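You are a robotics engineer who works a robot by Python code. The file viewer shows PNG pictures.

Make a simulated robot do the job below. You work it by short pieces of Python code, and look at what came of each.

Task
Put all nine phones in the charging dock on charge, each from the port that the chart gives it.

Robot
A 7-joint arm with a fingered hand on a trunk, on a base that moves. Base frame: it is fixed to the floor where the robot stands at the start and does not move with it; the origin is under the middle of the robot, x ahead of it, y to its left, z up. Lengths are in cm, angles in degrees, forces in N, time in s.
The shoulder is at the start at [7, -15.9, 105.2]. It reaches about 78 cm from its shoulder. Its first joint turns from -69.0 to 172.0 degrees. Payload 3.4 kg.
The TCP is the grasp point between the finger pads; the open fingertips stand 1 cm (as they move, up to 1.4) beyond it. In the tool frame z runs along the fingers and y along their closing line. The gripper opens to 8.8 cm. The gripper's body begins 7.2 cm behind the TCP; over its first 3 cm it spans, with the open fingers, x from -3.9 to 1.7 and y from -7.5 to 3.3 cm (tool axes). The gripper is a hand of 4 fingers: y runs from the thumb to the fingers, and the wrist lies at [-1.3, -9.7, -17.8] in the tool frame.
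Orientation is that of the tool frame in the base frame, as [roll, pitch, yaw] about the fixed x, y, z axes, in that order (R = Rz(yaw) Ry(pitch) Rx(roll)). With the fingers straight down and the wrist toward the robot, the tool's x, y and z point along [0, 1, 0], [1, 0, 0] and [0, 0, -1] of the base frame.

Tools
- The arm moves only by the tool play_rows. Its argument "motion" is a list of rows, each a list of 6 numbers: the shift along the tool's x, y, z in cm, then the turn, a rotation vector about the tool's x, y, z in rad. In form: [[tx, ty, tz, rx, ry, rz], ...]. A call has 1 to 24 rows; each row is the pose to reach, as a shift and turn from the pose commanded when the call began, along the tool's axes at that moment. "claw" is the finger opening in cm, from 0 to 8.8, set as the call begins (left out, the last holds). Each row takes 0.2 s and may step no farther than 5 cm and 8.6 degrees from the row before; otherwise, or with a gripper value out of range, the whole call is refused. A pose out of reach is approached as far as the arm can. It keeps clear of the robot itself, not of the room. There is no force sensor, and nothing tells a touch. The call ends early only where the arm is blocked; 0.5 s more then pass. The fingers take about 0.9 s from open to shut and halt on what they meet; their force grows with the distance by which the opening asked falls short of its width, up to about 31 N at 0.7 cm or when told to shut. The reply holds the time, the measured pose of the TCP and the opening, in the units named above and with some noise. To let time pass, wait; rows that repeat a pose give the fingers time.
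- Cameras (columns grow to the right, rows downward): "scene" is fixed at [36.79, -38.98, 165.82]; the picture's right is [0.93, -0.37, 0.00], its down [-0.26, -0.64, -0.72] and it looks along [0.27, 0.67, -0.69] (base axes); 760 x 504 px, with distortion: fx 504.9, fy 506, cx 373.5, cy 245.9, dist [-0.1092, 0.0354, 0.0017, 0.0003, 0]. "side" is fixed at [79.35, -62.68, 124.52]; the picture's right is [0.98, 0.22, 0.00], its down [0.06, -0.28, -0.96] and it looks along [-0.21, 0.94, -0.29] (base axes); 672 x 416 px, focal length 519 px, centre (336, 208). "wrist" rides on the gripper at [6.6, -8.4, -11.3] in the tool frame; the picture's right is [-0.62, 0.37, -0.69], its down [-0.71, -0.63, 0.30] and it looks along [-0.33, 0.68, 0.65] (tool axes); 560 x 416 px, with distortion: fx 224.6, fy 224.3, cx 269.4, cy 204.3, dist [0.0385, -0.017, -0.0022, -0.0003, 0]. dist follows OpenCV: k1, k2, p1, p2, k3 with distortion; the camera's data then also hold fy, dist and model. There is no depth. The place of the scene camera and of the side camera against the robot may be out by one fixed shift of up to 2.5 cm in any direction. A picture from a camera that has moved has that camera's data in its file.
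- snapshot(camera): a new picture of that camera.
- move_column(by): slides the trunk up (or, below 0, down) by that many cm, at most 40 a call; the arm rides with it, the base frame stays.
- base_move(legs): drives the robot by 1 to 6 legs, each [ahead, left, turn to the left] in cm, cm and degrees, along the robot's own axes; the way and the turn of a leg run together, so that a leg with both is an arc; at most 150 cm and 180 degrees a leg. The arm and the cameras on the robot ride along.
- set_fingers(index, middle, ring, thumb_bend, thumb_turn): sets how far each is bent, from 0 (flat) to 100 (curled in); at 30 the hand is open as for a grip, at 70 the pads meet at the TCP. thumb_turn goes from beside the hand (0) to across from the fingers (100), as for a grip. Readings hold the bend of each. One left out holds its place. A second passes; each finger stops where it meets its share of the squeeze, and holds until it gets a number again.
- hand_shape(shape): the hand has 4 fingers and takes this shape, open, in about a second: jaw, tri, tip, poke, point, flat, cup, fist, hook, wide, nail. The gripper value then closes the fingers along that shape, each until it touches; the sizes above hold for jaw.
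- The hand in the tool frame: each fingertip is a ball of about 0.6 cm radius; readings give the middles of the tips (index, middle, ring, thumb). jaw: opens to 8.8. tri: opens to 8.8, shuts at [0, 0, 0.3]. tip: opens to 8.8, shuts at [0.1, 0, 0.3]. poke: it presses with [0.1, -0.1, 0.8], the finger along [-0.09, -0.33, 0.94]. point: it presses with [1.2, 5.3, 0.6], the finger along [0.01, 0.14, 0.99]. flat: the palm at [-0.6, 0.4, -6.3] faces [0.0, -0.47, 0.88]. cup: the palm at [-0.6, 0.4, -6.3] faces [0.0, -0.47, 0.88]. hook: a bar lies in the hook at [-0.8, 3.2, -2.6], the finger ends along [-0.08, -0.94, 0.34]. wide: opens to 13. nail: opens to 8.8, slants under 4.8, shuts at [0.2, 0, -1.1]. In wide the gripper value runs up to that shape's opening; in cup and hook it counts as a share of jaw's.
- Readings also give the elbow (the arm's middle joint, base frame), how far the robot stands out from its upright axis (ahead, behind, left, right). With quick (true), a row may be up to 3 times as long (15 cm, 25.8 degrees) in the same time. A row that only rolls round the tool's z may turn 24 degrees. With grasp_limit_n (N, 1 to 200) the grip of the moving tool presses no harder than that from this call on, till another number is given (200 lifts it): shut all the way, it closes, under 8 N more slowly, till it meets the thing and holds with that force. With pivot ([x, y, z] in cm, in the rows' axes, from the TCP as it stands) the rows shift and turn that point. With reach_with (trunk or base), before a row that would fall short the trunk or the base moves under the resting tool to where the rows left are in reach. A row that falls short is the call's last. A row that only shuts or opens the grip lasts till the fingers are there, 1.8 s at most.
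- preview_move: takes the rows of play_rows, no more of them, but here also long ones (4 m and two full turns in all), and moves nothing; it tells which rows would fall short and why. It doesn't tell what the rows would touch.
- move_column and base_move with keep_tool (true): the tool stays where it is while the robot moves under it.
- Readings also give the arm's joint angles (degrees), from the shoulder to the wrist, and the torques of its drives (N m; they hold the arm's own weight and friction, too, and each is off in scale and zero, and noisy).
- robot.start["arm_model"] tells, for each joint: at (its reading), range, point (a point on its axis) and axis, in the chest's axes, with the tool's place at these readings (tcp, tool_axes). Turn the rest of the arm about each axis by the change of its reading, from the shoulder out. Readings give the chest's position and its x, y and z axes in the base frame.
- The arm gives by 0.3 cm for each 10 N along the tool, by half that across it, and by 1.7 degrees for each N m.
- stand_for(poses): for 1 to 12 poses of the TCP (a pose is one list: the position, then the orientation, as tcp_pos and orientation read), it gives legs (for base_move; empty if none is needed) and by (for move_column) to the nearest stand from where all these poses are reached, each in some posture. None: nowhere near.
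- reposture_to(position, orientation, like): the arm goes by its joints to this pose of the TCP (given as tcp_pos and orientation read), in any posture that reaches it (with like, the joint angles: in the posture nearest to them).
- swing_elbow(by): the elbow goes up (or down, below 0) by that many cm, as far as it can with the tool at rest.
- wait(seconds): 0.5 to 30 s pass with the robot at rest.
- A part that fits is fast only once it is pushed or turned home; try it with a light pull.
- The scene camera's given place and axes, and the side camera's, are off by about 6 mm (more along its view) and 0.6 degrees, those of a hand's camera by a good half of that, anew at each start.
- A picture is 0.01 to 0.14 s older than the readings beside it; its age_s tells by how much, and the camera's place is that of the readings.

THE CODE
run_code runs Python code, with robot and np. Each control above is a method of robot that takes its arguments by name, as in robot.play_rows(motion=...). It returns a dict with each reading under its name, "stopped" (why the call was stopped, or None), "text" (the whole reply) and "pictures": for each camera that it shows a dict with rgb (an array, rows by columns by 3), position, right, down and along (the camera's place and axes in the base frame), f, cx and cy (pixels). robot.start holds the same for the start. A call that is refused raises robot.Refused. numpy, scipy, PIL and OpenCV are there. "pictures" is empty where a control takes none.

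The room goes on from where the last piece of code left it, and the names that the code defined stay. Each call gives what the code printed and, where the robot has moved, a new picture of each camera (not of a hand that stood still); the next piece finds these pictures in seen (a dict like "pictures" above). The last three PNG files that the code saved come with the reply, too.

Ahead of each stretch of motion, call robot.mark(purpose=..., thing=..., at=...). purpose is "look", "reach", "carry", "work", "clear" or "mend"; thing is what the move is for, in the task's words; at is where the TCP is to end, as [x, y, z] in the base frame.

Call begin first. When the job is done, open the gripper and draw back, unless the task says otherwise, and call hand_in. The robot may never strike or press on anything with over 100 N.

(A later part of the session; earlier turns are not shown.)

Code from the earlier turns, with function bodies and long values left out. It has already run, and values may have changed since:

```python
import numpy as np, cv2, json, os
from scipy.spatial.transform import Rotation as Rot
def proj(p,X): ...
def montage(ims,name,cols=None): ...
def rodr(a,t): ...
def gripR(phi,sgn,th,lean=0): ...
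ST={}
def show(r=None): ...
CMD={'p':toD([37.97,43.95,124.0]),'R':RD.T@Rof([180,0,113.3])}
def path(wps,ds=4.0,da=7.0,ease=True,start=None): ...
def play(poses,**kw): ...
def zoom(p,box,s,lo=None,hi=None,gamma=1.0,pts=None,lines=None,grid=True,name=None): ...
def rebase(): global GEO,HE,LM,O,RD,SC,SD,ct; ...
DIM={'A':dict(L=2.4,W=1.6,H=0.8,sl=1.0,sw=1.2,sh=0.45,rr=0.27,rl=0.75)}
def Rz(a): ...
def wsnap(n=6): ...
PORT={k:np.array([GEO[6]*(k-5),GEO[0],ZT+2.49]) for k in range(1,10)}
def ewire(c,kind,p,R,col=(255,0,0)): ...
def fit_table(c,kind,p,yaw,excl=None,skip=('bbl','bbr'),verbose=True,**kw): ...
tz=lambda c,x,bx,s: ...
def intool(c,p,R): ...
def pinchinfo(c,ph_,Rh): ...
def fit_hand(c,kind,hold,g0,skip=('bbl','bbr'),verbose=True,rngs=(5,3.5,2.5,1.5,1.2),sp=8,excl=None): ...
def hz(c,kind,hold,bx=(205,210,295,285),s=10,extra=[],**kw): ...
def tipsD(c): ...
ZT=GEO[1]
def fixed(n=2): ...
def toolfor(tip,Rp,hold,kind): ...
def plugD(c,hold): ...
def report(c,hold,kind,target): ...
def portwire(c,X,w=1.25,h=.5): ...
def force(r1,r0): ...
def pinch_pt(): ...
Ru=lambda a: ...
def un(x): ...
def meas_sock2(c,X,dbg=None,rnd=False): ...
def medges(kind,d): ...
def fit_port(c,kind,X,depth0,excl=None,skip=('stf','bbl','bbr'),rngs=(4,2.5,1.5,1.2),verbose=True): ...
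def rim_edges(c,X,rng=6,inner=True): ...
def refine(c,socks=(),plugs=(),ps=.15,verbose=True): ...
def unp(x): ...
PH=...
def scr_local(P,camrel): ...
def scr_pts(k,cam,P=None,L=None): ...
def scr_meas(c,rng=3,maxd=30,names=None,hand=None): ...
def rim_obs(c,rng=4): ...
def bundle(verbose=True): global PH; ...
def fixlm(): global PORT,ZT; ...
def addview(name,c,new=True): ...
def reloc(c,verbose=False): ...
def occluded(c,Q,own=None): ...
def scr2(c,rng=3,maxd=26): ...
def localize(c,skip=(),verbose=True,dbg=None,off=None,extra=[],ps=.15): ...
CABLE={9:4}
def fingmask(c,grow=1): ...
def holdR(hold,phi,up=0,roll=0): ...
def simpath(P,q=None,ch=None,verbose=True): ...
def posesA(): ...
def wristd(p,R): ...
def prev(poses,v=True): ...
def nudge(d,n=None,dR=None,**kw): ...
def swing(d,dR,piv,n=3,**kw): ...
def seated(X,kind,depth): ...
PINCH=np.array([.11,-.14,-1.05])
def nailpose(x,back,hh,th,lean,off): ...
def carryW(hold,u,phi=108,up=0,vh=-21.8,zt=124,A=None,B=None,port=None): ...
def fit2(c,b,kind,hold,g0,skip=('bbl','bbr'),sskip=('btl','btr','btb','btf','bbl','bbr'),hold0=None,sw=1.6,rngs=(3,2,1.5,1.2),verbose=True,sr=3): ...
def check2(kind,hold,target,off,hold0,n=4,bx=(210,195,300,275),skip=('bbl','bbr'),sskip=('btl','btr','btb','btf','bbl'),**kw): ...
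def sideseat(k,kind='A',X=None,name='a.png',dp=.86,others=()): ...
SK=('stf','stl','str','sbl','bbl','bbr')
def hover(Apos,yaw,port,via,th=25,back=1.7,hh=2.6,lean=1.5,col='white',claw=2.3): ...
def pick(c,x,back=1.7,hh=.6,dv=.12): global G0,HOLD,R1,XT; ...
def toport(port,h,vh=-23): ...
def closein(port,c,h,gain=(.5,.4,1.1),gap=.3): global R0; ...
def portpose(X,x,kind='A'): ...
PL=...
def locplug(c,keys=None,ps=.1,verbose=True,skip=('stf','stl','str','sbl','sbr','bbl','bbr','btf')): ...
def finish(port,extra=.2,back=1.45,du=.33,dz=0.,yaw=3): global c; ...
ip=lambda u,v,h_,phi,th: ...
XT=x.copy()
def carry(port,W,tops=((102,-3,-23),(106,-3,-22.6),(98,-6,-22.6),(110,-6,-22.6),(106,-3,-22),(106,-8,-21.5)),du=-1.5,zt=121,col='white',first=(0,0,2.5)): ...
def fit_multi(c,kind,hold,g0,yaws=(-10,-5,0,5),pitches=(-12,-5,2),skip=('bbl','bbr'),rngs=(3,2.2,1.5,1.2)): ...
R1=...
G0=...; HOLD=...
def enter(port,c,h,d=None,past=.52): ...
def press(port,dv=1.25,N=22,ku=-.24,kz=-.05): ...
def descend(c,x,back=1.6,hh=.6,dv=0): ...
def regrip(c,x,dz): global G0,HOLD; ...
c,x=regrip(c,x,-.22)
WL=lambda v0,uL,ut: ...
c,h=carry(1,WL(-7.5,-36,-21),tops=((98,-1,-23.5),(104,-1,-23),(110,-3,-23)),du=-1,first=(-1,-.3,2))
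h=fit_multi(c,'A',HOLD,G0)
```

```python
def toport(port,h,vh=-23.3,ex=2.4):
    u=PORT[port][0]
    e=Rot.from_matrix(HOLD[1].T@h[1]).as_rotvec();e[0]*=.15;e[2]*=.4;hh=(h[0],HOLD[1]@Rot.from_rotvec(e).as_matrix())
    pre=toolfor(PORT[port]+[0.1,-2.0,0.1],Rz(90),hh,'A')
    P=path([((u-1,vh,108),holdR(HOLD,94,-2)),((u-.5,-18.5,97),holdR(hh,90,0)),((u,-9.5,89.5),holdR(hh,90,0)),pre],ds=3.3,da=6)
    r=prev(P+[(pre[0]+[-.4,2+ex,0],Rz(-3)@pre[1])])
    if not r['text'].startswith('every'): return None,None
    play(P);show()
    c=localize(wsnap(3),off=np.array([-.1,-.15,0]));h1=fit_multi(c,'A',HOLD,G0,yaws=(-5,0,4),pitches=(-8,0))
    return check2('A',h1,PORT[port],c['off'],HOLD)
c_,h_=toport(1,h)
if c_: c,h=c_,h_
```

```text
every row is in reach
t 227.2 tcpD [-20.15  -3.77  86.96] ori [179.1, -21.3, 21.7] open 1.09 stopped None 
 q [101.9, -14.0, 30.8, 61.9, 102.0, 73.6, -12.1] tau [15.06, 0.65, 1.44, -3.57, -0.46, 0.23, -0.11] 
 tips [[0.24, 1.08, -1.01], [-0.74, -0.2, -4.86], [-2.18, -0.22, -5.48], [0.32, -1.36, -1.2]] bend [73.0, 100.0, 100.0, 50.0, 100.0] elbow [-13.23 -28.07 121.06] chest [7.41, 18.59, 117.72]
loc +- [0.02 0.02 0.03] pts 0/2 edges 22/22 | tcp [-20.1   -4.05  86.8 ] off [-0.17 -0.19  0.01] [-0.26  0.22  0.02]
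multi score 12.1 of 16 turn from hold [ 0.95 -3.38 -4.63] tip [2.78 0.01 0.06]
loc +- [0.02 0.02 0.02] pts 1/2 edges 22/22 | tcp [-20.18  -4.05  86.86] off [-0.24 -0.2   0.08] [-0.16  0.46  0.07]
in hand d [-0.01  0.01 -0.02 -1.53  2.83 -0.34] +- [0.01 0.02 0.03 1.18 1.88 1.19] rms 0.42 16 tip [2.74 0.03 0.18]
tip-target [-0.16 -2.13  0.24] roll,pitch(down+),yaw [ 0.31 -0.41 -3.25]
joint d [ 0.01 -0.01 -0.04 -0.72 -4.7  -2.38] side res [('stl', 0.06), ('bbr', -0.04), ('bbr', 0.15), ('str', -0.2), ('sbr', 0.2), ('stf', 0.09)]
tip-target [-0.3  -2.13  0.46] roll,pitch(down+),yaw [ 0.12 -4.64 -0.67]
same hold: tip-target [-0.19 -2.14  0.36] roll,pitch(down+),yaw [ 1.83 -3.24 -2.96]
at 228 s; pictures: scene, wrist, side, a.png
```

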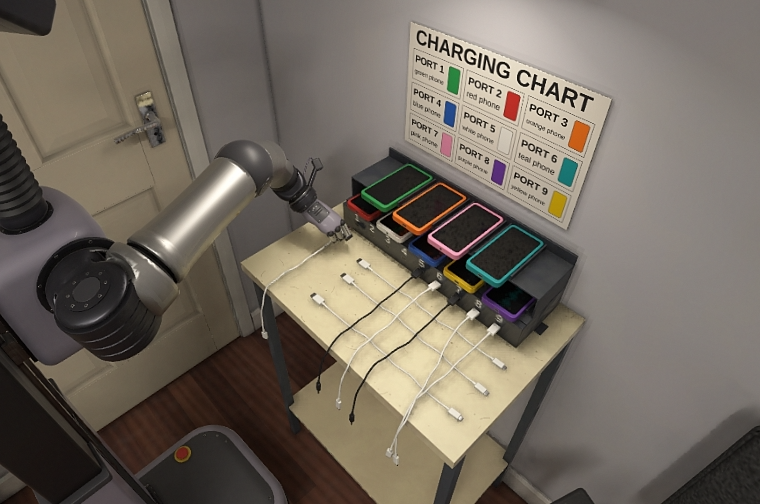

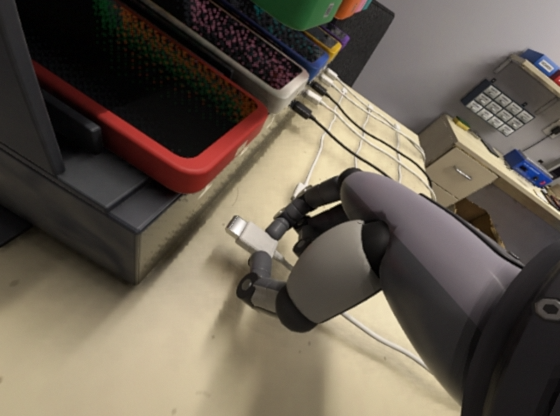

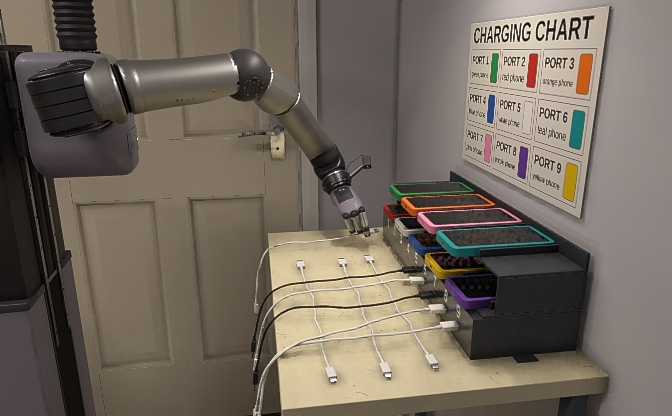

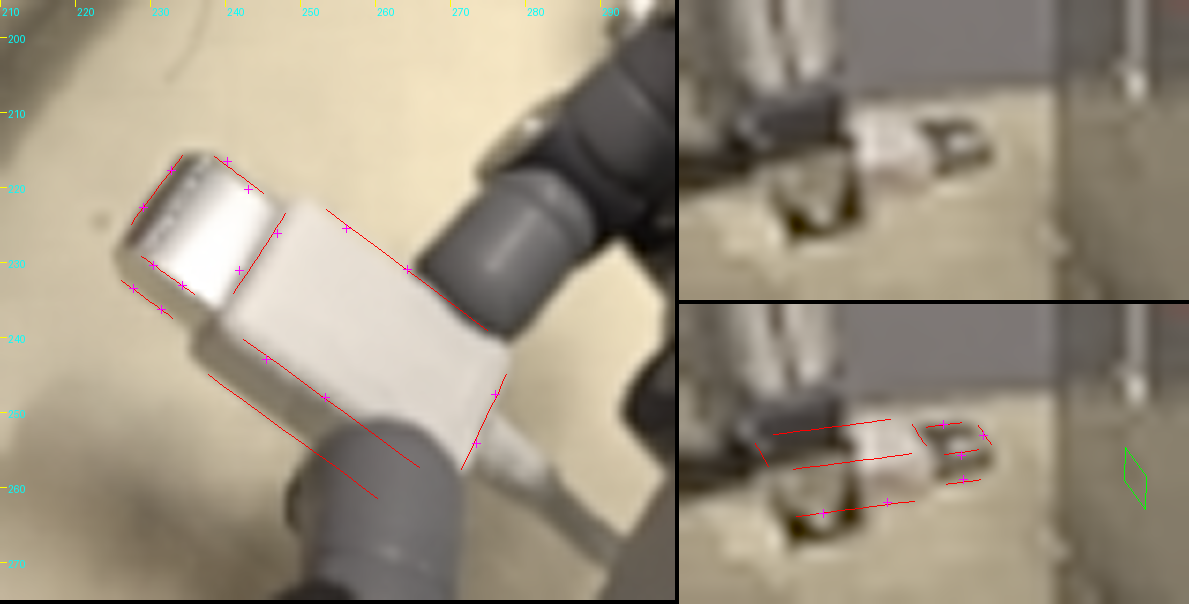

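```python
a,b=fixed(14);c=localize(wsnap(10),off=c['off']);h1=fit_hand(c,'A',h,G0);report(c,h1,'A',PORT[1])
print([k for k in LM if not k.startswith('s')]);print({k:LM[k] for k in LM if k in('d1','d2','1','2')})
def phoneL(q,k):
    X=LM[k];a_,b_=PH['a'],PH['b'];z=PH['h']
    return [(proj(q,X+np.array([[-a_,4,z],[-a_,b_+.6,z]])),(0,255,0)),(proj(q,X+np.array([[-a_+.6,b_,z],[a_-.6,b_,z]])),(0,255,0)),(proj(q,X+np.array([[a_,4,z],[a_,b_+.6,z]])),(0,255,0))]
ims=[]
for q,s_ in((b,10),(a,10)):
    uv=proj(q,plugD(c,h1)[0])[0];bx=(uv[0]-18,uv[1]-32,uv[0]+45,uv[1]+32)
    L=ewire(q,'A',*plugD(c,h1))+phoneL(q,'red')+[portwire(q,PORT[1],1.28,.52),portwire(q,PORT[2],1.28,.52),portwire(q,LM['red'],.97,.35)]+ewire(q,'A',np.r_[-12.3,-5.35,ZT+.37],Rz(180))
    ims+=[zoom(q,bx,s_,gamma=.7),zoom(q,bx,s_,gamma=.7,lines=L)]
montage(ims,'a.png',2)
```

```text
loc +- [0.02 0.02 0.02] pts 1/2 edges 22/22 | tcp [-20.18  -4.06  86.86] off [-0.24 -0.2   0.08] [-0.17  0.45  0.07]
in hand d [-0.01  0.01 -0.02  0.86  5.01 -2.91] +- [0.01 0.02 0.03 1.18 1.8  1.13] rms 0.39 16 tip [2.72 0.04 0.21]
tip-target [-0.15 -2.13  0.2 ] roll,pitch(down+),yaw [ 1.08  0.41 -3.53]
['red', 'd1', 'p1', 'green', 'd2', 'p2', 'white', 'd3', 'p3', 'orange', 'd4', 'p4', 'blue', 'd5', 'p5', 'pink', 'd6', 'p6', 'yellow', 'd7', 'p7', 'teal', 'd8', 'p8', 'purple', 'd9', 'p9', 'A1', 'A3', 'A4', 'A5', 'A6', 'A7', 'A8', 'A9', 'B1', 'B2', 'B3', 'B4', 'B5', 'B6', 'B7', 'B8', 'B9', 'dockBL', 'dockBR']
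{'d1': array([-20.01,   0.69,  89.51]), 'd2': array([-15.02,   0.69,  89.6 ])}
at 228 s; pictures: a.png
```

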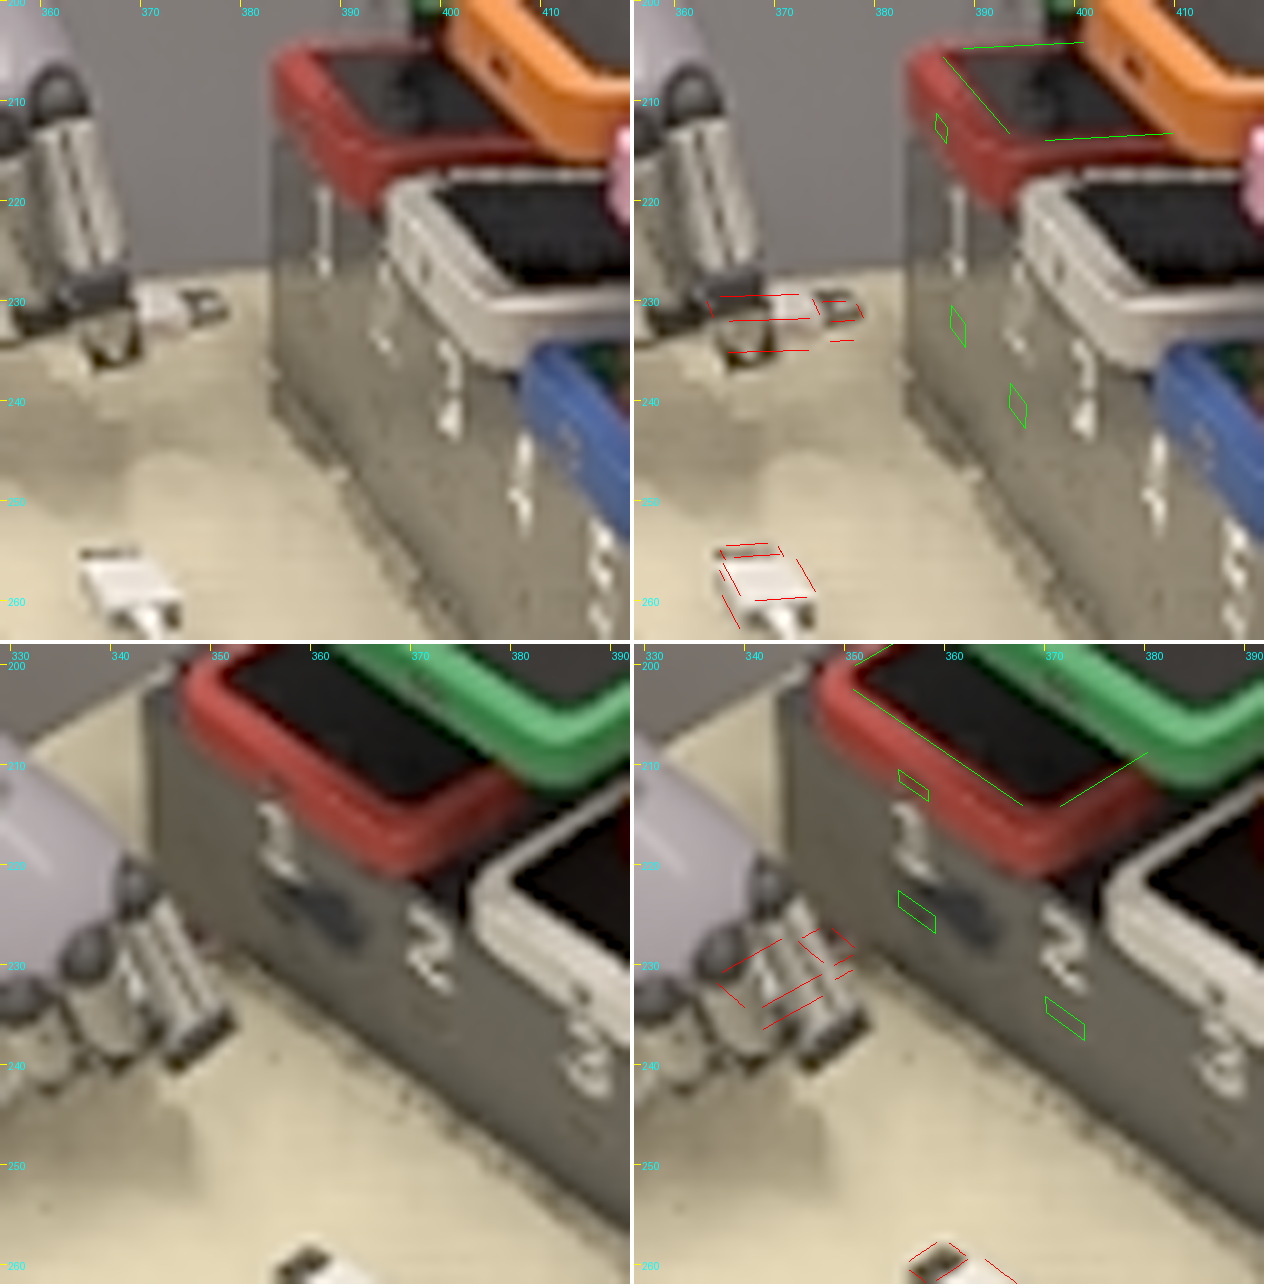

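```python
c,h=closein(1,c,h,gain=(.3,.35,0),gap=.25)
```

```text
[ 0.3   1.85 -0.39]
t 229.5 tcpD [-19.78  -1.95  86.64] ori [179.2, -20.1, 21.6] open 1.08 stopped None 
 q [97.7, -14.3, 30.7, 52.6, 102.5, 74.8, -18.9] tau [14.95, 0.1, 1.31, -4.19, -0.43, 0.25, -0.19] 
 tips [[0.33, 1.02, -1.02], [-0.74, -0.2, -4.86], [-2.18, -0.22, -5.48], [0.18, -1.33, -1.19]] bend [73.0, 100.0, 100.0, 50.0, 100.0] elbow [-13.5  -27.69 118.82] chest [7.42, 18.6, 117.71]
loc +- [0.01 0.02 0.02] pts 2/2 edges 20/20 | tcp [-19.77  -2.1   86.41] off [-0.14 -0.09  0.01] [ 0.06  0.17 -0.02]
in hand d [-0.02  0.02 -0.06  0.22  4.63 -1.6 ] +- [0.01 0.03 0.05 1.25 2.62 1.86] rms 0.34 14 tip [ 2.74 -0.02  0.16]
tip-target [ 0.19 -0.16 -0.27] roll,pitch(down+),yaw [ 0.05  1.38 -2.34]
joint d [-0.03 -0.02 -0.1   0.79 -3.88 -1.7 ] side res [('stl', 0.28), ('bbr', -0.0), ('bbr', -1.02), ('str', 0.06), ('sbr', 0.33), ('stf', 0.29)]
tip-target [ 0.05 -0.13 -0.04] roll,pitch(down+),yaw [ 1.28 -2.41 -0.1 ]
same hold: tip-target [ 0.11 -0.15 -0.05] roll,pitch(down+),yaw [-0.2  -3.24 -0.74]
at 230 s; pictures: scene, wrist, side, a.png
```

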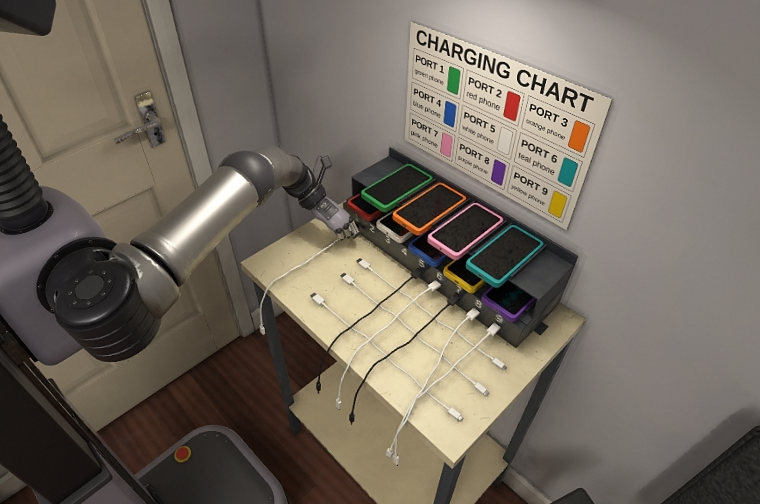

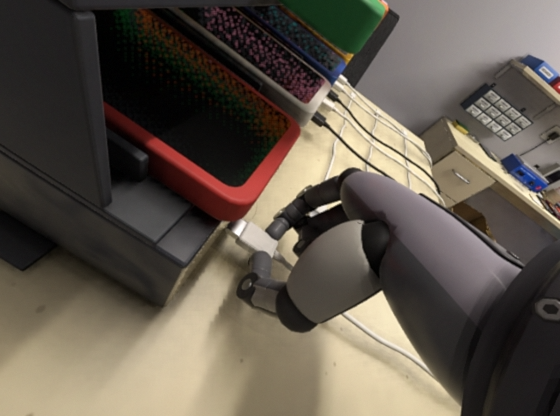

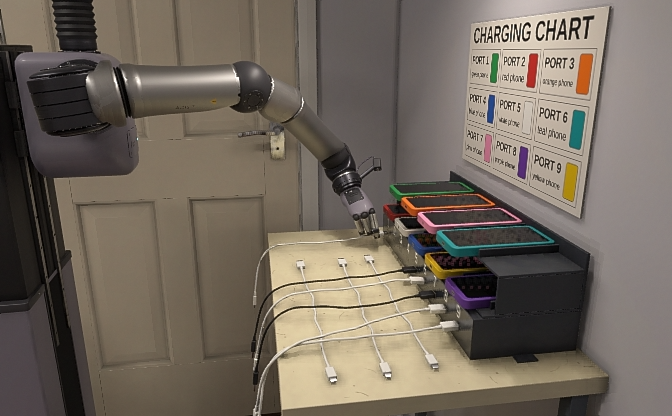

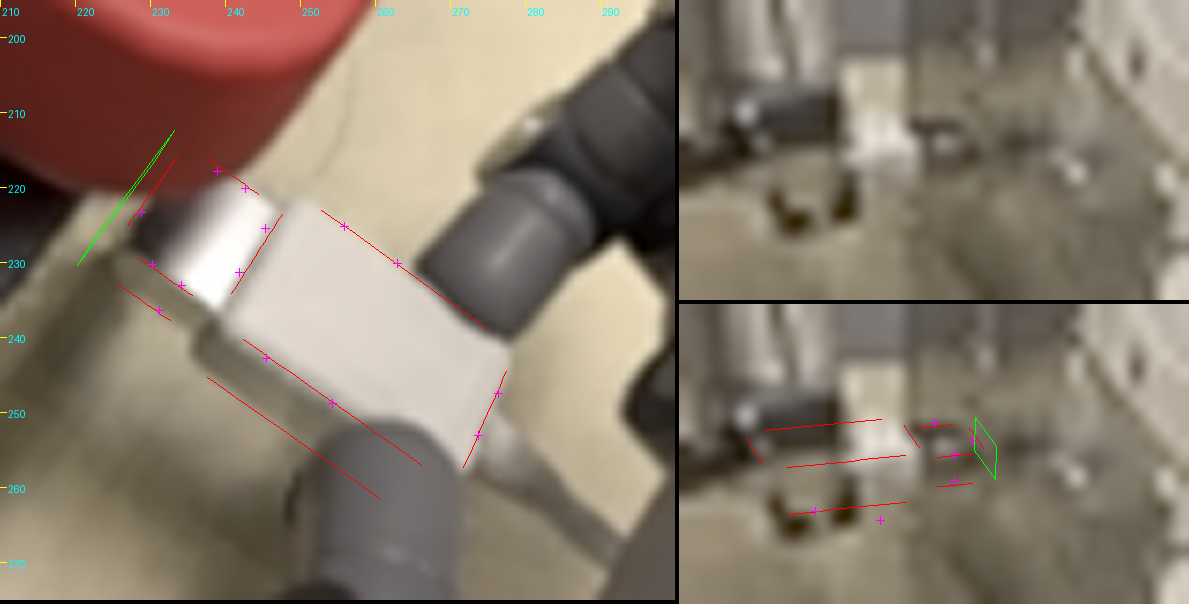

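```python
p0=CMD['p'].copy();play([(p0+[-.08,0,.08],CMD['R'])]);R0=dict(ST)
c1=enter(1,c,h,d=(0,0,0),past=.5)
c2=localize(c1,off=c['off']+[0,-.1,0]);x_,p_=fit_port(c2,'A',PORT[1],.2,fingmask(c2),skip=('stf','bbl','bbr'));h2=fit_hand(c2,'A',h,G0,skip=('stf','bbl','bbr'));report(c2,h2,'A',PORT[1])
```

```text
tip-target [ 0.07 -0.13 -0.04] roll,pitch(down+),yaw [ 1.28 -2.41 -0.1 ]
level [-0.06  0.    0.06]
t 231.7 tcpD [-19.88  -1.51  86.68] ori [179.2, -20.1, 21.6] open 1.07 stopped None 
 q [96.7, -14.7, 30.7, 50.2, 102.5, 75.3, -20.4] tau [16.0, 0.09, 1.37, -5.0, -0.74, -0.11, -0.18] 
 tips [[0.31, 1.14, -1.01], [-0.74, -0.2, -4.86], [-2.18, -0.22, -5.48], [0.18, -1.33, -1.19]] bend [73.0, 100.0, 100.0, 50.0, 100.0] elbow [-13.75 -28.03 118.35] chest [7.36, 18.56, 117.71]
F [-0.94  3.08  0.01] adv [-0.09  0.47  0.07] gap was 0.1313777499329638
loc +- [0.02 0.02 0.02] pts 1/1 edges 19/19 | tcp [-19.84  -1.69  86.54] off [-0.07 -0.32  0.  ] [0.06 0.14 0.  ]
depth,du,dz,roll,pitch,yaw [ 0.14 -0.01  0.   -0.15 -3.67  1.65] +- [0.01 0.02 0.03 1.13 1.02 0.84] rms 0.19 13
in hand d [ 0.09 -0.   -0.01 -0.62 -2.07  2.4 ] +- [0.01 0.02 0.03 1.19 1.44 1.06] rms 0.17 13 tip [ 2.72 -0.2  -0.08]
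tip-target [-0.06  0.15  0.08] roll,pitch(down+),yaw [ 0.49 -4.51  2.29]
at 232 s; pictures: scene, wrist, side, a.png
```

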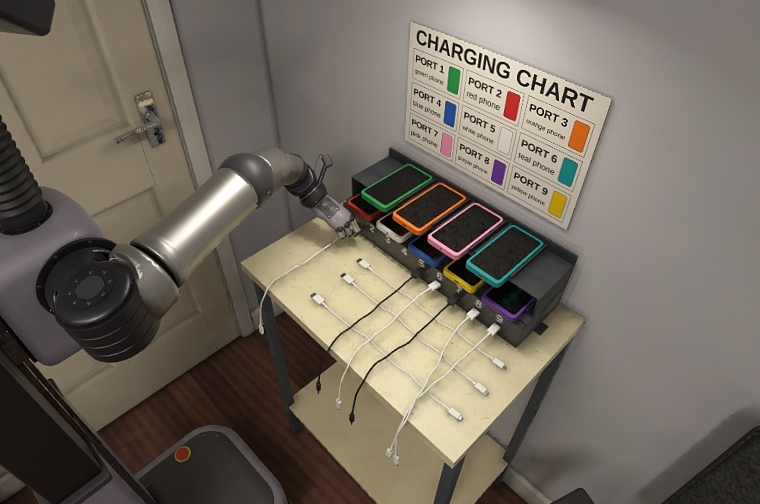

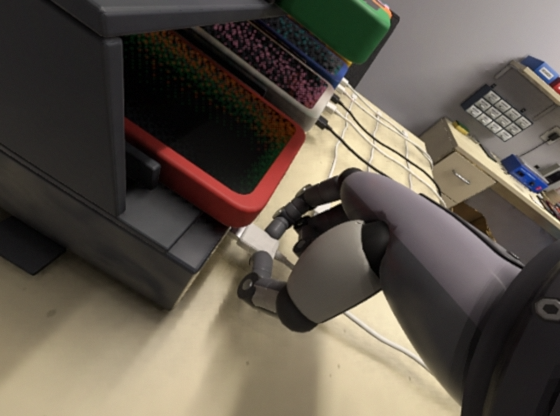

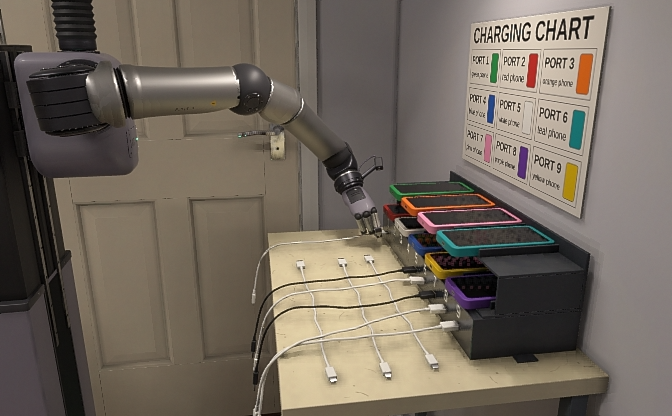

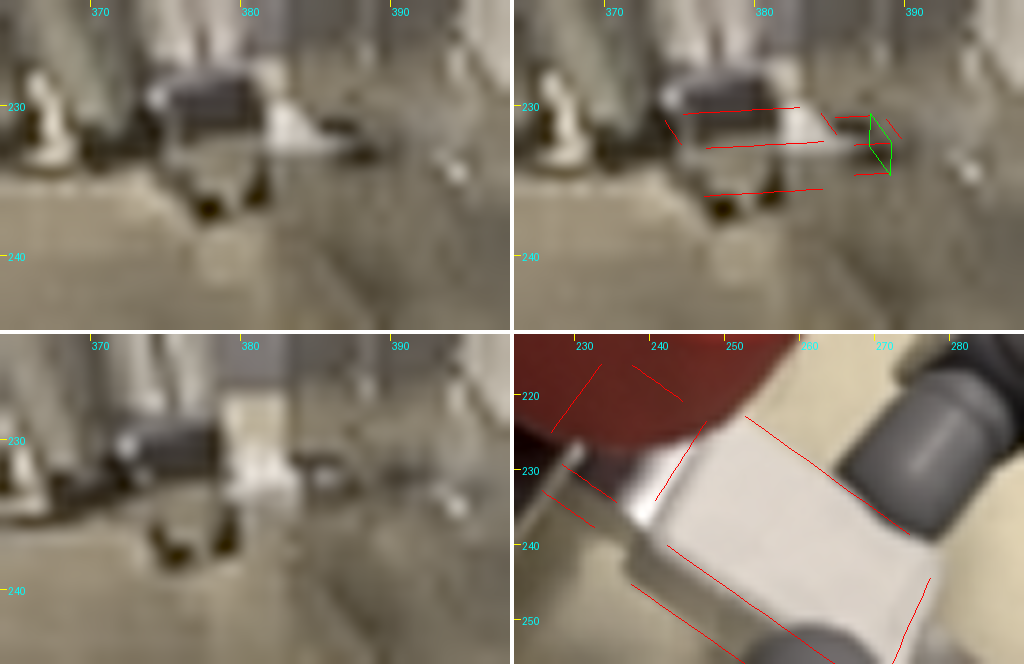

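```python
def press(port,dv=1.3,N=22,ku=-.2,z0=.15,kz=.05,yaw=-3):
    play([(CMD['p'],CMD['R'])],claw=0,grasp_limit_n=N)
    p0,R0_=CMD['p'].copy(),CMD['R'].copy();piv=p0+R0_@PINCH;rv=Rot.from_matrix(Rz(yaw)@rodr([0,1,0],np.radians(1.))).as_rotvec();P=[]
    for t in(.2,.45,.72,1):
        Q=Rot.from_rotvec(rv*t).as_matrix();P.append((piv+Q@(p0-piv)+np.array([ku*dv*t,dv*t,kz*dv*t+z0*min(1,t*3)]),Q@R0_))
    play(P);show();print('F',force(ST,R0),'adv',ST['p']-R0['p'])
    return sideseat(port)
b=press(1,z0=.18,kz=.02)
c2=localize(wsnap(4),off=c['off']+[0,-.5,0]);x_,p_=fit_port(c2,'A',PORT[1],.7,fingmask(c2),skip=SK+('btf',));zoom(c2,(215,200,300,275),7,lines=ewire(c2,'A',*p_),pts=[m[2] for m in c2['M']],name='b.png')
```

```text
t 234.1 tcpD [-19.98  -0.69  86.81] ori [-179.8, -20.0, 18.0] open 1.1 stopped None 
 q [92.9, -16.0, 31.3, 41.1, 104.0, 78.0, -23.5] tau [19.77, -0.04, 0.81, -7.87, -2.09, -2.21, -0.02] 
 tips [[0.41, 1.05, -0.98], [-0.74, -0.2, -4.86], [-2.18, -0.22, -5.48], [-0.02, -1.22, -1.32]] bend [73.0, 100.0, 100.0, 50.0, 100.0] elbow [-14.48 -28.05 116.5 ] chest [7.22, 18.34, 117.69]
F [-4.66 15.37 -0.54] adv [-0.19  1.29  0.2 ]
loc +- [0.02 0.02 0.02] pts 1/1 edges 17/17 | tcp [-20.    -0.97  86.77] off [ 0.04 -0.88  0.03] [ 0.09  0.14 -0.12]
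depth,du,dz,roll,pitch,yaw [ 0.45 -0.02 -0.   -0.41 -1.85  4.85] +- [0.07 0.04 0.03 1.47 5.46 4.3 ] rms 0.38 5
at 234 s; pictures: scene, wrist, side, a.png, b.png
```

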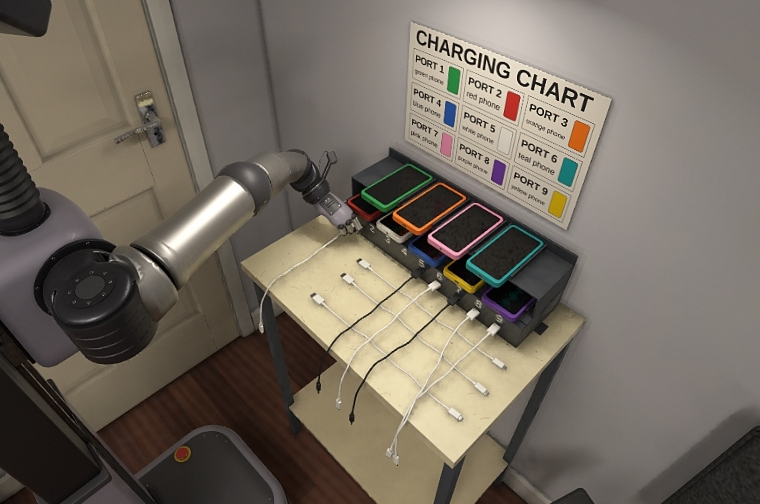

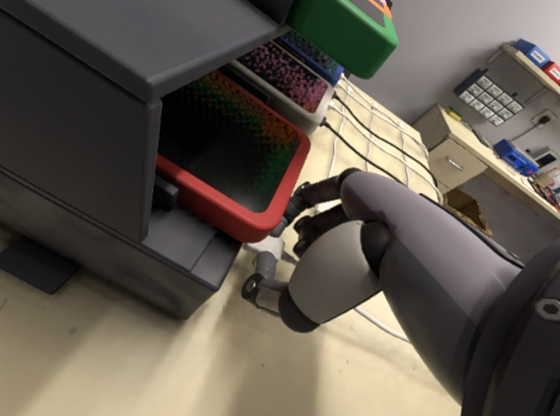

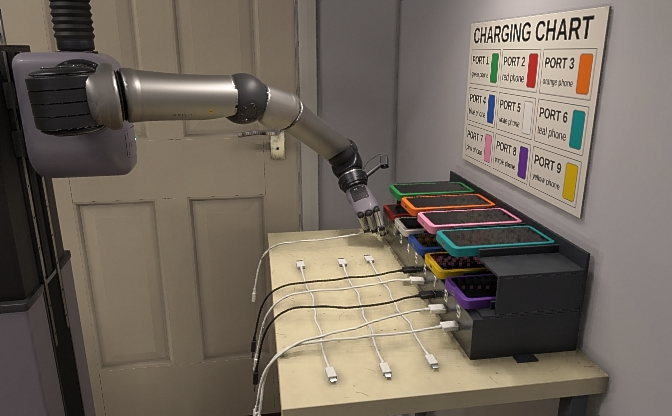

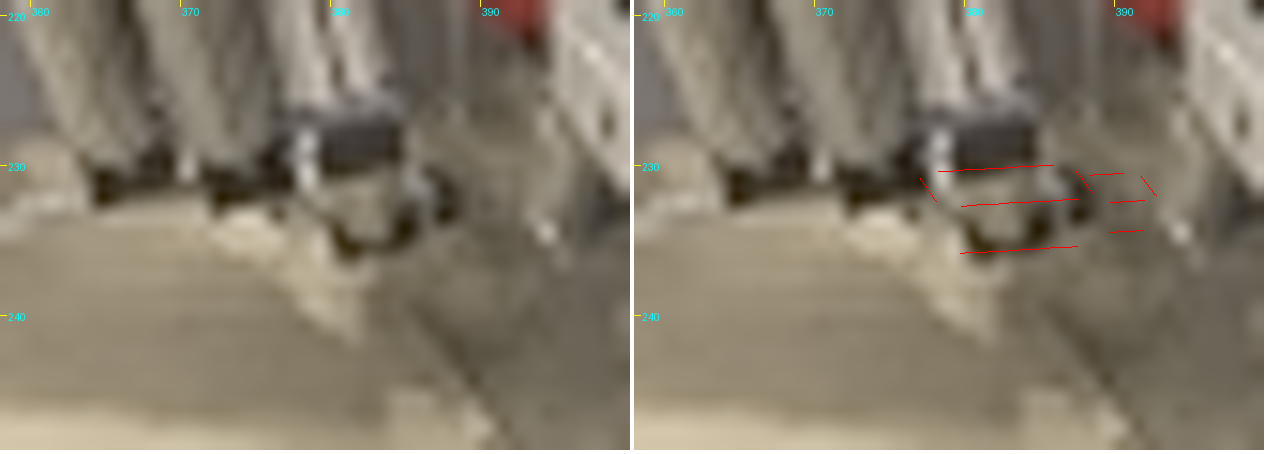

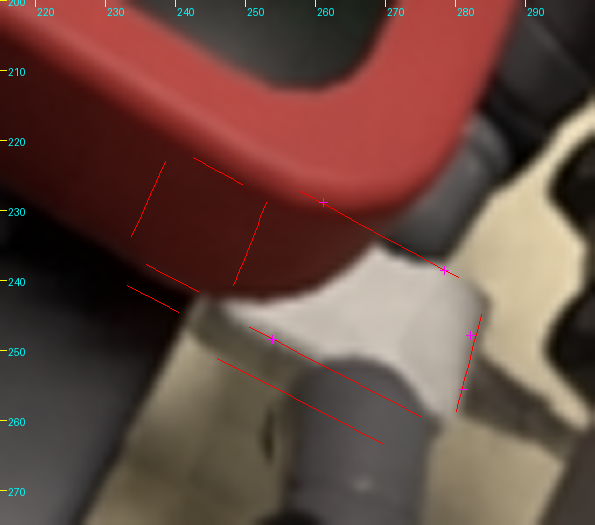

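```python
pA=ST['p'].copy();piv=CMD['p']+CMD['R']@PINCH
swing([-.2,.5,-.13],Rz(-2.5),piv,n=3);show();print('F',force(ST,R0),'adv',ST['p']-pA)
b=sideseat(1)
c2=localize(wsnap(4),off=c2['off']);x_,p_=fit_port(c2,'A',PORT[1],.75,fingmask(c2),skip=SK+('btf',));zoom(c2,(215,200,300,275),7,lines=ewire(c2,'A',*p_),pts=[m[2] for m in c2['M']],name='b.png')
```

```text
t 235.1 tcpD [-20.01  -0.15  86.86] ori [-179.9, -20.0, 15.7] open 1.08 stopped None 
 q [87.6, -18.6, 31.1, 29.3, 104.6, 81.5, -27.8] tau [20.24, -1.94, 0.87, -7.5, -1.79, -2.92, -0.02] 
 tips [[0.19, 1.18, -0.94], [-0.74, -0.2, -4.86], [-2.18, -0.22, -5.48], [0.12, -1.23, -1.17]] bend [73.0, 100.0, 100.0, 50.0, 100.0] elbow [-15.5  -28.62 114.23] chest [7.24, 18.29, 117.69]
F [-7.63 16.17  0.14] adv [-0.03  0.54  0.05]
loc +- [0.14 0.03 0.06] pts 0/0 edges 12/12 | tcp [-20.14  -0.33  86.75] off [ 0.09 -0.74  0.14] [-0.23  0.09 -0.07]
depth,du,dz,roll,pitch,yaw [ 0.88  0.02  0.01 -2.37  4.36 -0.37] +- [0.04 0.04 0.03 1.96 4.51 2.9 ] rms 0.24 6
at 235 s; pictures: scene, wrist, side, a.png, b.png
```

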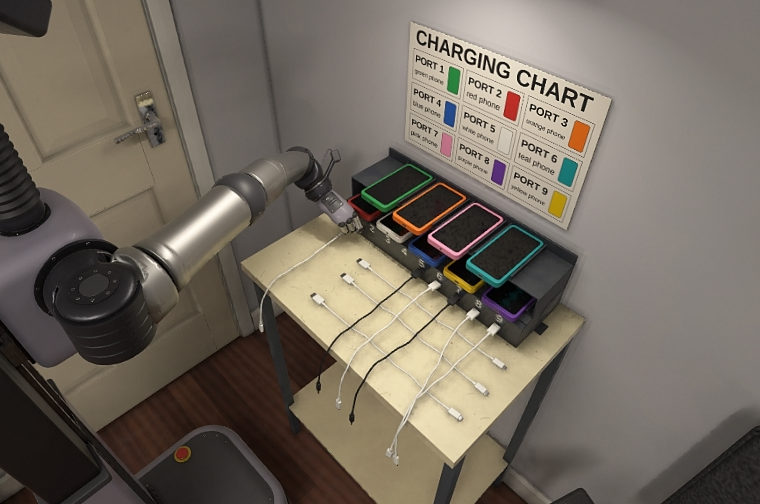

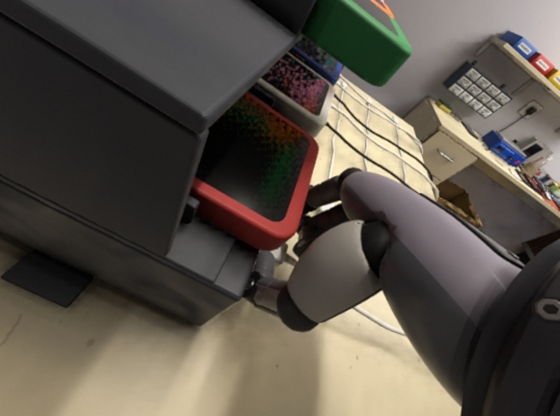

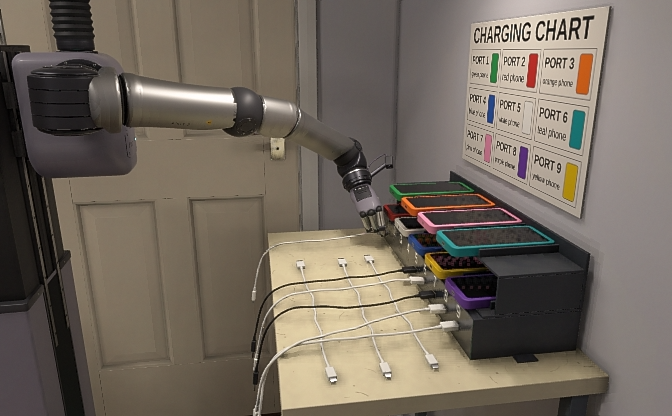

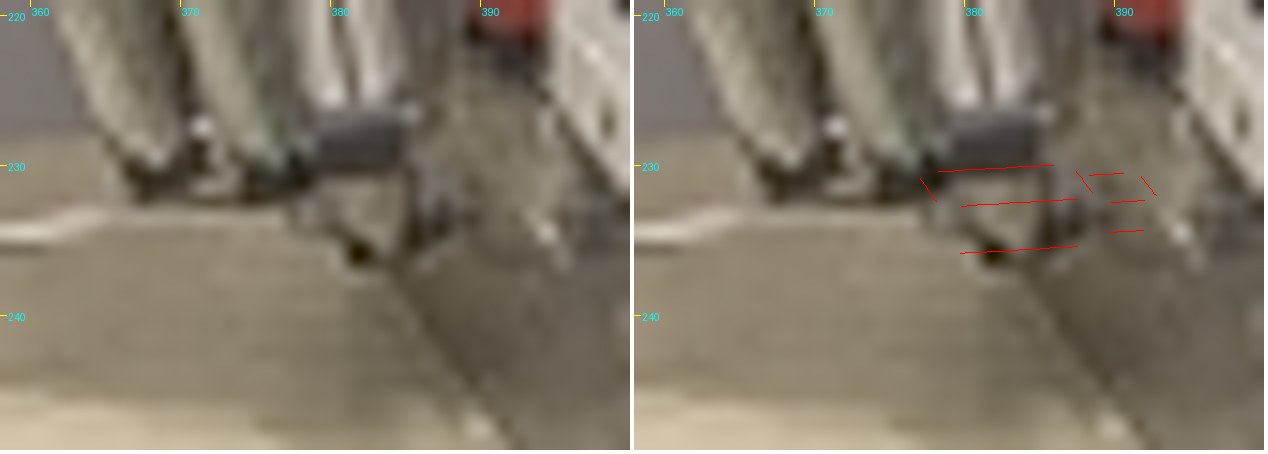

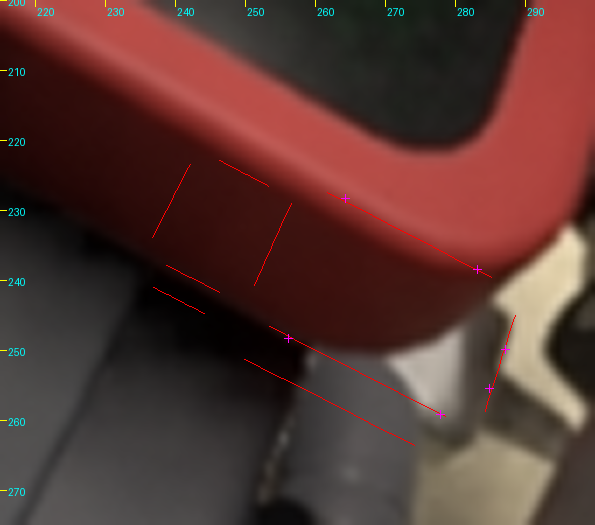

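```python
finish(1,extra=.1,back=1.25,du=.25,dz=0,yaw=5);CABLE[1]=7
```

```text
F [-9.06 15.78 -0.23] adv [-0.15  0.2   0.01]
pull F [-1.25 -5.32 -0.59] adv [-0.18 -0.24  0.03] [[0.15, 1.15, -0.97], [-0.74, -0.2, -4.86], [-2.18, -0.22, -5.48], [0.5, -1.15, -1.08]]
t 240.4 tcpD [-20.16  -3.8   88.69] ori [-179.7, -20.1, 20.9] open 2.27 stopped None 
 q [104.5, -12.2, 33.2, 63.5, 102.9, 74.8, -14.0] tau [15.39, 1.52, 2.02, -3.53, -0.26, 0.41, -0.2] 
 tips [[0.19, 1.72, -0.99], [-0.61, -0.3, -4.0], [-2.11, -0.58, -4.6], [0.22, -1.83, -1.17]] bend [71.0, 93.0, 95.0, 50.0, 100.0] elbow [-12.74 -27.61 122.43] chest [7.54, 18.56, 117.82]
loc +- [0.01 0.02 0.02] pts 1/2 edges 25/25 | tcp [-20.14  -4.05  88.58] off [-0.11 -0.32  0.17] [0.14 0.18 0.24]
depth,du,dz,roll,pitch,yaw [ 0.86 -0.03 -0.01 -0.53 -5.71 -1.26] +- [0.01 0.03 0.03 1.18 3.27 1.72] rms 0.12 10
depth,du,dz,roll,pitch,yaw [ 0.75  0.   -0.   -0.06 -0.04  1.94] +- [0.04 0.05 0.03 2.   5.98 3.52] rms 0.17 2
depth,du,dz,roll,pitch,yaw [ 0.76  0.   -0.    0.   -0.03 -0.  ] +- [0.06 0.05 0.03 2.   5.98 4.  ] rms 0.00 1
at 240 s; pictures: scene, wrist, side, b.png, a.png
```

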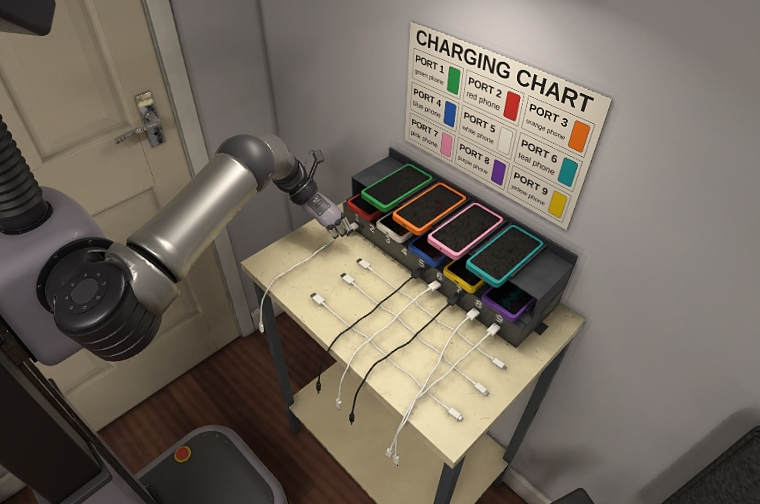

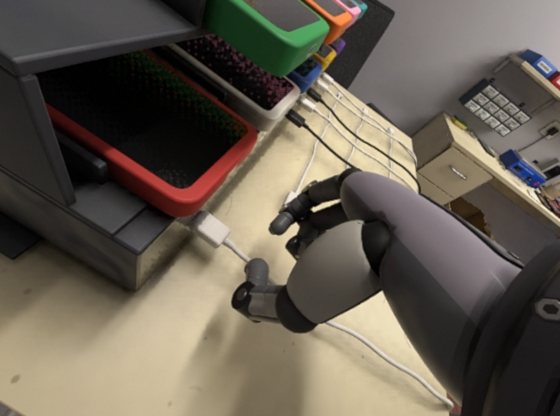

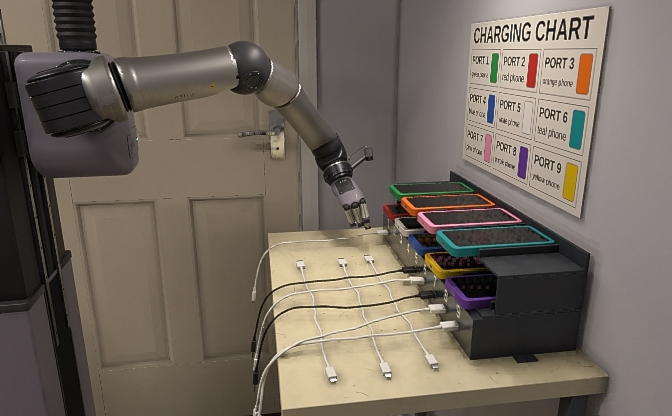

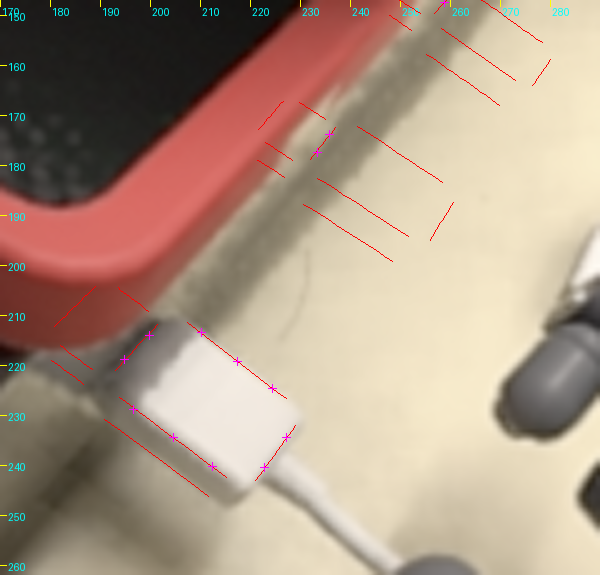

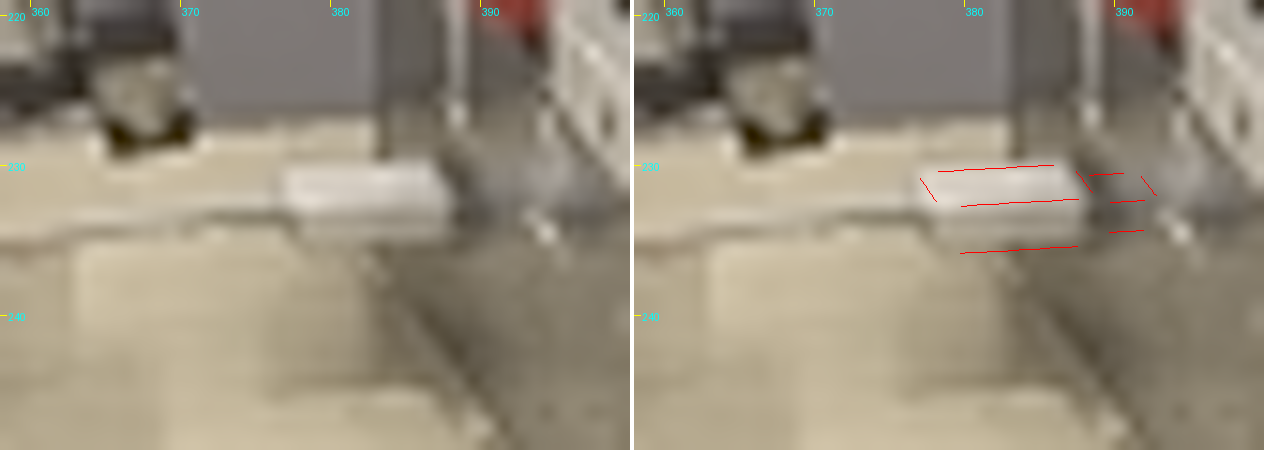

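```python
c,x=hover((-12.3,-5.35),180,2,[((-18,-6,92),gripR(112,1,22)),((-12,-7,92),gripR(160,1,24))],th=25)
```

```text
every row is in reach
t 244.0 tcpD [-10.74  -5.01  86.58] ori [178.6, -25.1, 112.6] open 2.27 stopped None 
 q [110.9, 34.8, 27.3, 96.8, 0.8, 12.0, -23.5] tau [12.99, -1.03, 3.96, -2.06, -0.14, 0.32, -0.15] 
 tips [[0.19, 1.72, -0.99], [-0.61, -0.3, -4.0], [-2.11, -0.58, -4.6], [0.22, -1.83, -1.17]] bend [71.0, 93.0, 95.0, 50.0, 100.0] elbow [  9.9  -31.03 123.86] chest [7.49, 18.46, 117.64]
loc +- [0.02 0.01 0.01] pts 8/8 edges 44/44 | tcp [-10.8   -5.19  86.39] off [-0.05 -0.09 -0.02] [-0.1   0.15  0.34]
plug on table [-12.19  -5.42 181.94] +- [0.01 0.01 0.64] rms 0.26 14
[[-10.56  -3.49   2.51]
 [-10.49  -7.04   2.6 ]]
at 244 s; pictures: scene, wrist, side, a.png
```

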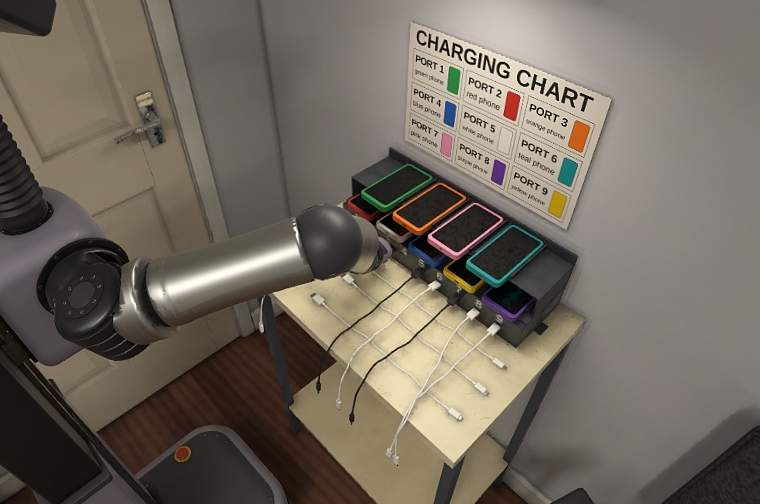

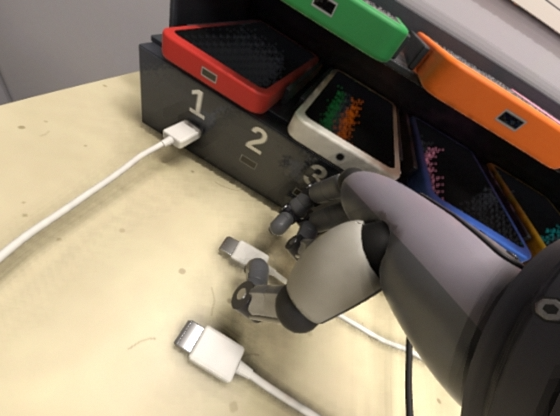

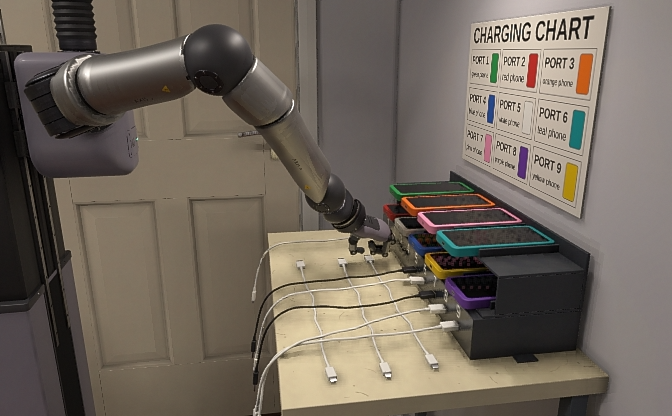

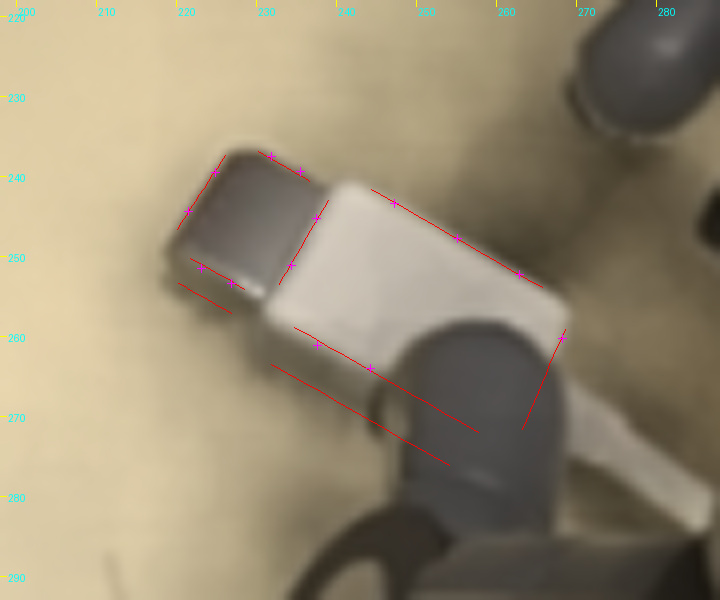

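```python
x_,p_=fit_port(c,'A',PORT[1],.85,fingmask(c),skip=('stf','stl','str','sbl','sbr'));PL[1]=('A',)+p_
def pick(c,x,back=1.72,dv=.1,zt=84.32):
    global XT,R1,HOLD,G0
    XT=x.copy();R1=dict(ST);hh=tipsD(c)[:,2].mean()-(c['tcp'][0][2]-zt)
    play(descend(c,x,back,hh,dv));F=force(ST,R1);c=localize(wsnap(3),off=c['off']);tp=tipsD(c);print('F',F,'tips',tp)
    if c['tcp'][0][2]>zt+.14 and F[2]>-2.:
        nudge([0,0,zt-c['tcp'][0][2]]);print('F',force(ST,R1))
    play([(CMD['p'],CMD['R'])],claw=0,grasp_limit_n=7);show();print('F',force(ST,R1))
    c=localize(wsnap(4),off=c['off']);x=fit_table(c,'A',XT+[0,-.15,0],XT[2],fingmask(c),rngs=(5,3.5,2.5,1.5,1.2));print(tipsD(c))
    HOLD=intool(c,np.r_[x[:2],ZT+DIM['A']['H']/2],Rz(x[2]));G0=pinchinfo(c,*HOLD);print(G0)
    tz(c,x,(210,200,300,275),8).save('a.png');return c,x
c,x=pick(c,x)
```

```text
depth,du,dz,roll,pitch,yaw [ 0.85 -0.04  0.    6.45 -1.69 -4.2 ] +- [0.05 0.03 0.03 1.07 0.91 1.08] rms 0.21 13
move [ 0.06  0.   -2.07] yaw 0.9535921195740684
loc +- [0.02 0.02 0.02] pts 8/8 edges 9/9 | tcp [-10.76  -5.25  84.44] off [-0.06 -0.15  0.1 ] [-0.2   0.21 -0.15]
F [ 0.36 -2.17 -0.13] tips [[-10.54  -3.55   0.56]
 [-10.4   -7.13   0.67]]
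t 246.3 tcpD [-10.77  -5.22  84.55] ori [178.7, -25.1, 113.0] open 1.46 stopped None 
 q [106.2, 35.7, 29.9, 94.4, -1.7, 12.1, -23.8] tau [12.21, -1.39, 3.26, -2.21, -0.13, 0.32, -0.23] 
 tips [[0.06, 1.16, -1.03], [-0.61, -0.3, -4.0], [-2.03, -0.62, -4.75], [0.2, -1.52, -1.18]] bend [73.0, 93.0, 95.0, 50.0, 100.0] elbow [ 10.   -30.71 121.91] chest [7.48, 18.5, 117.64]
F [-0.35  1.18 -2.74]
loc +- [0.02 0.02 0.02] pts 8/8 edges 9/9 | tcp [-10.74  -5.25  84.43] off [-0.04 -0.16  0.09] [-0.27  0.21 -0.13]
plug on table [-12.19  -5.55 181.44] +- [0.01 0.01 0.74] rms 0.44 15
[[-10.37  -4.1    0.52]
 [-10.39  -6.79   0.65]]
[[-1.86 -1.4   0.14]
 [-1.76  1.28  0.28]]
at 246 s; pictures: scene, wrist, side, a.png
```

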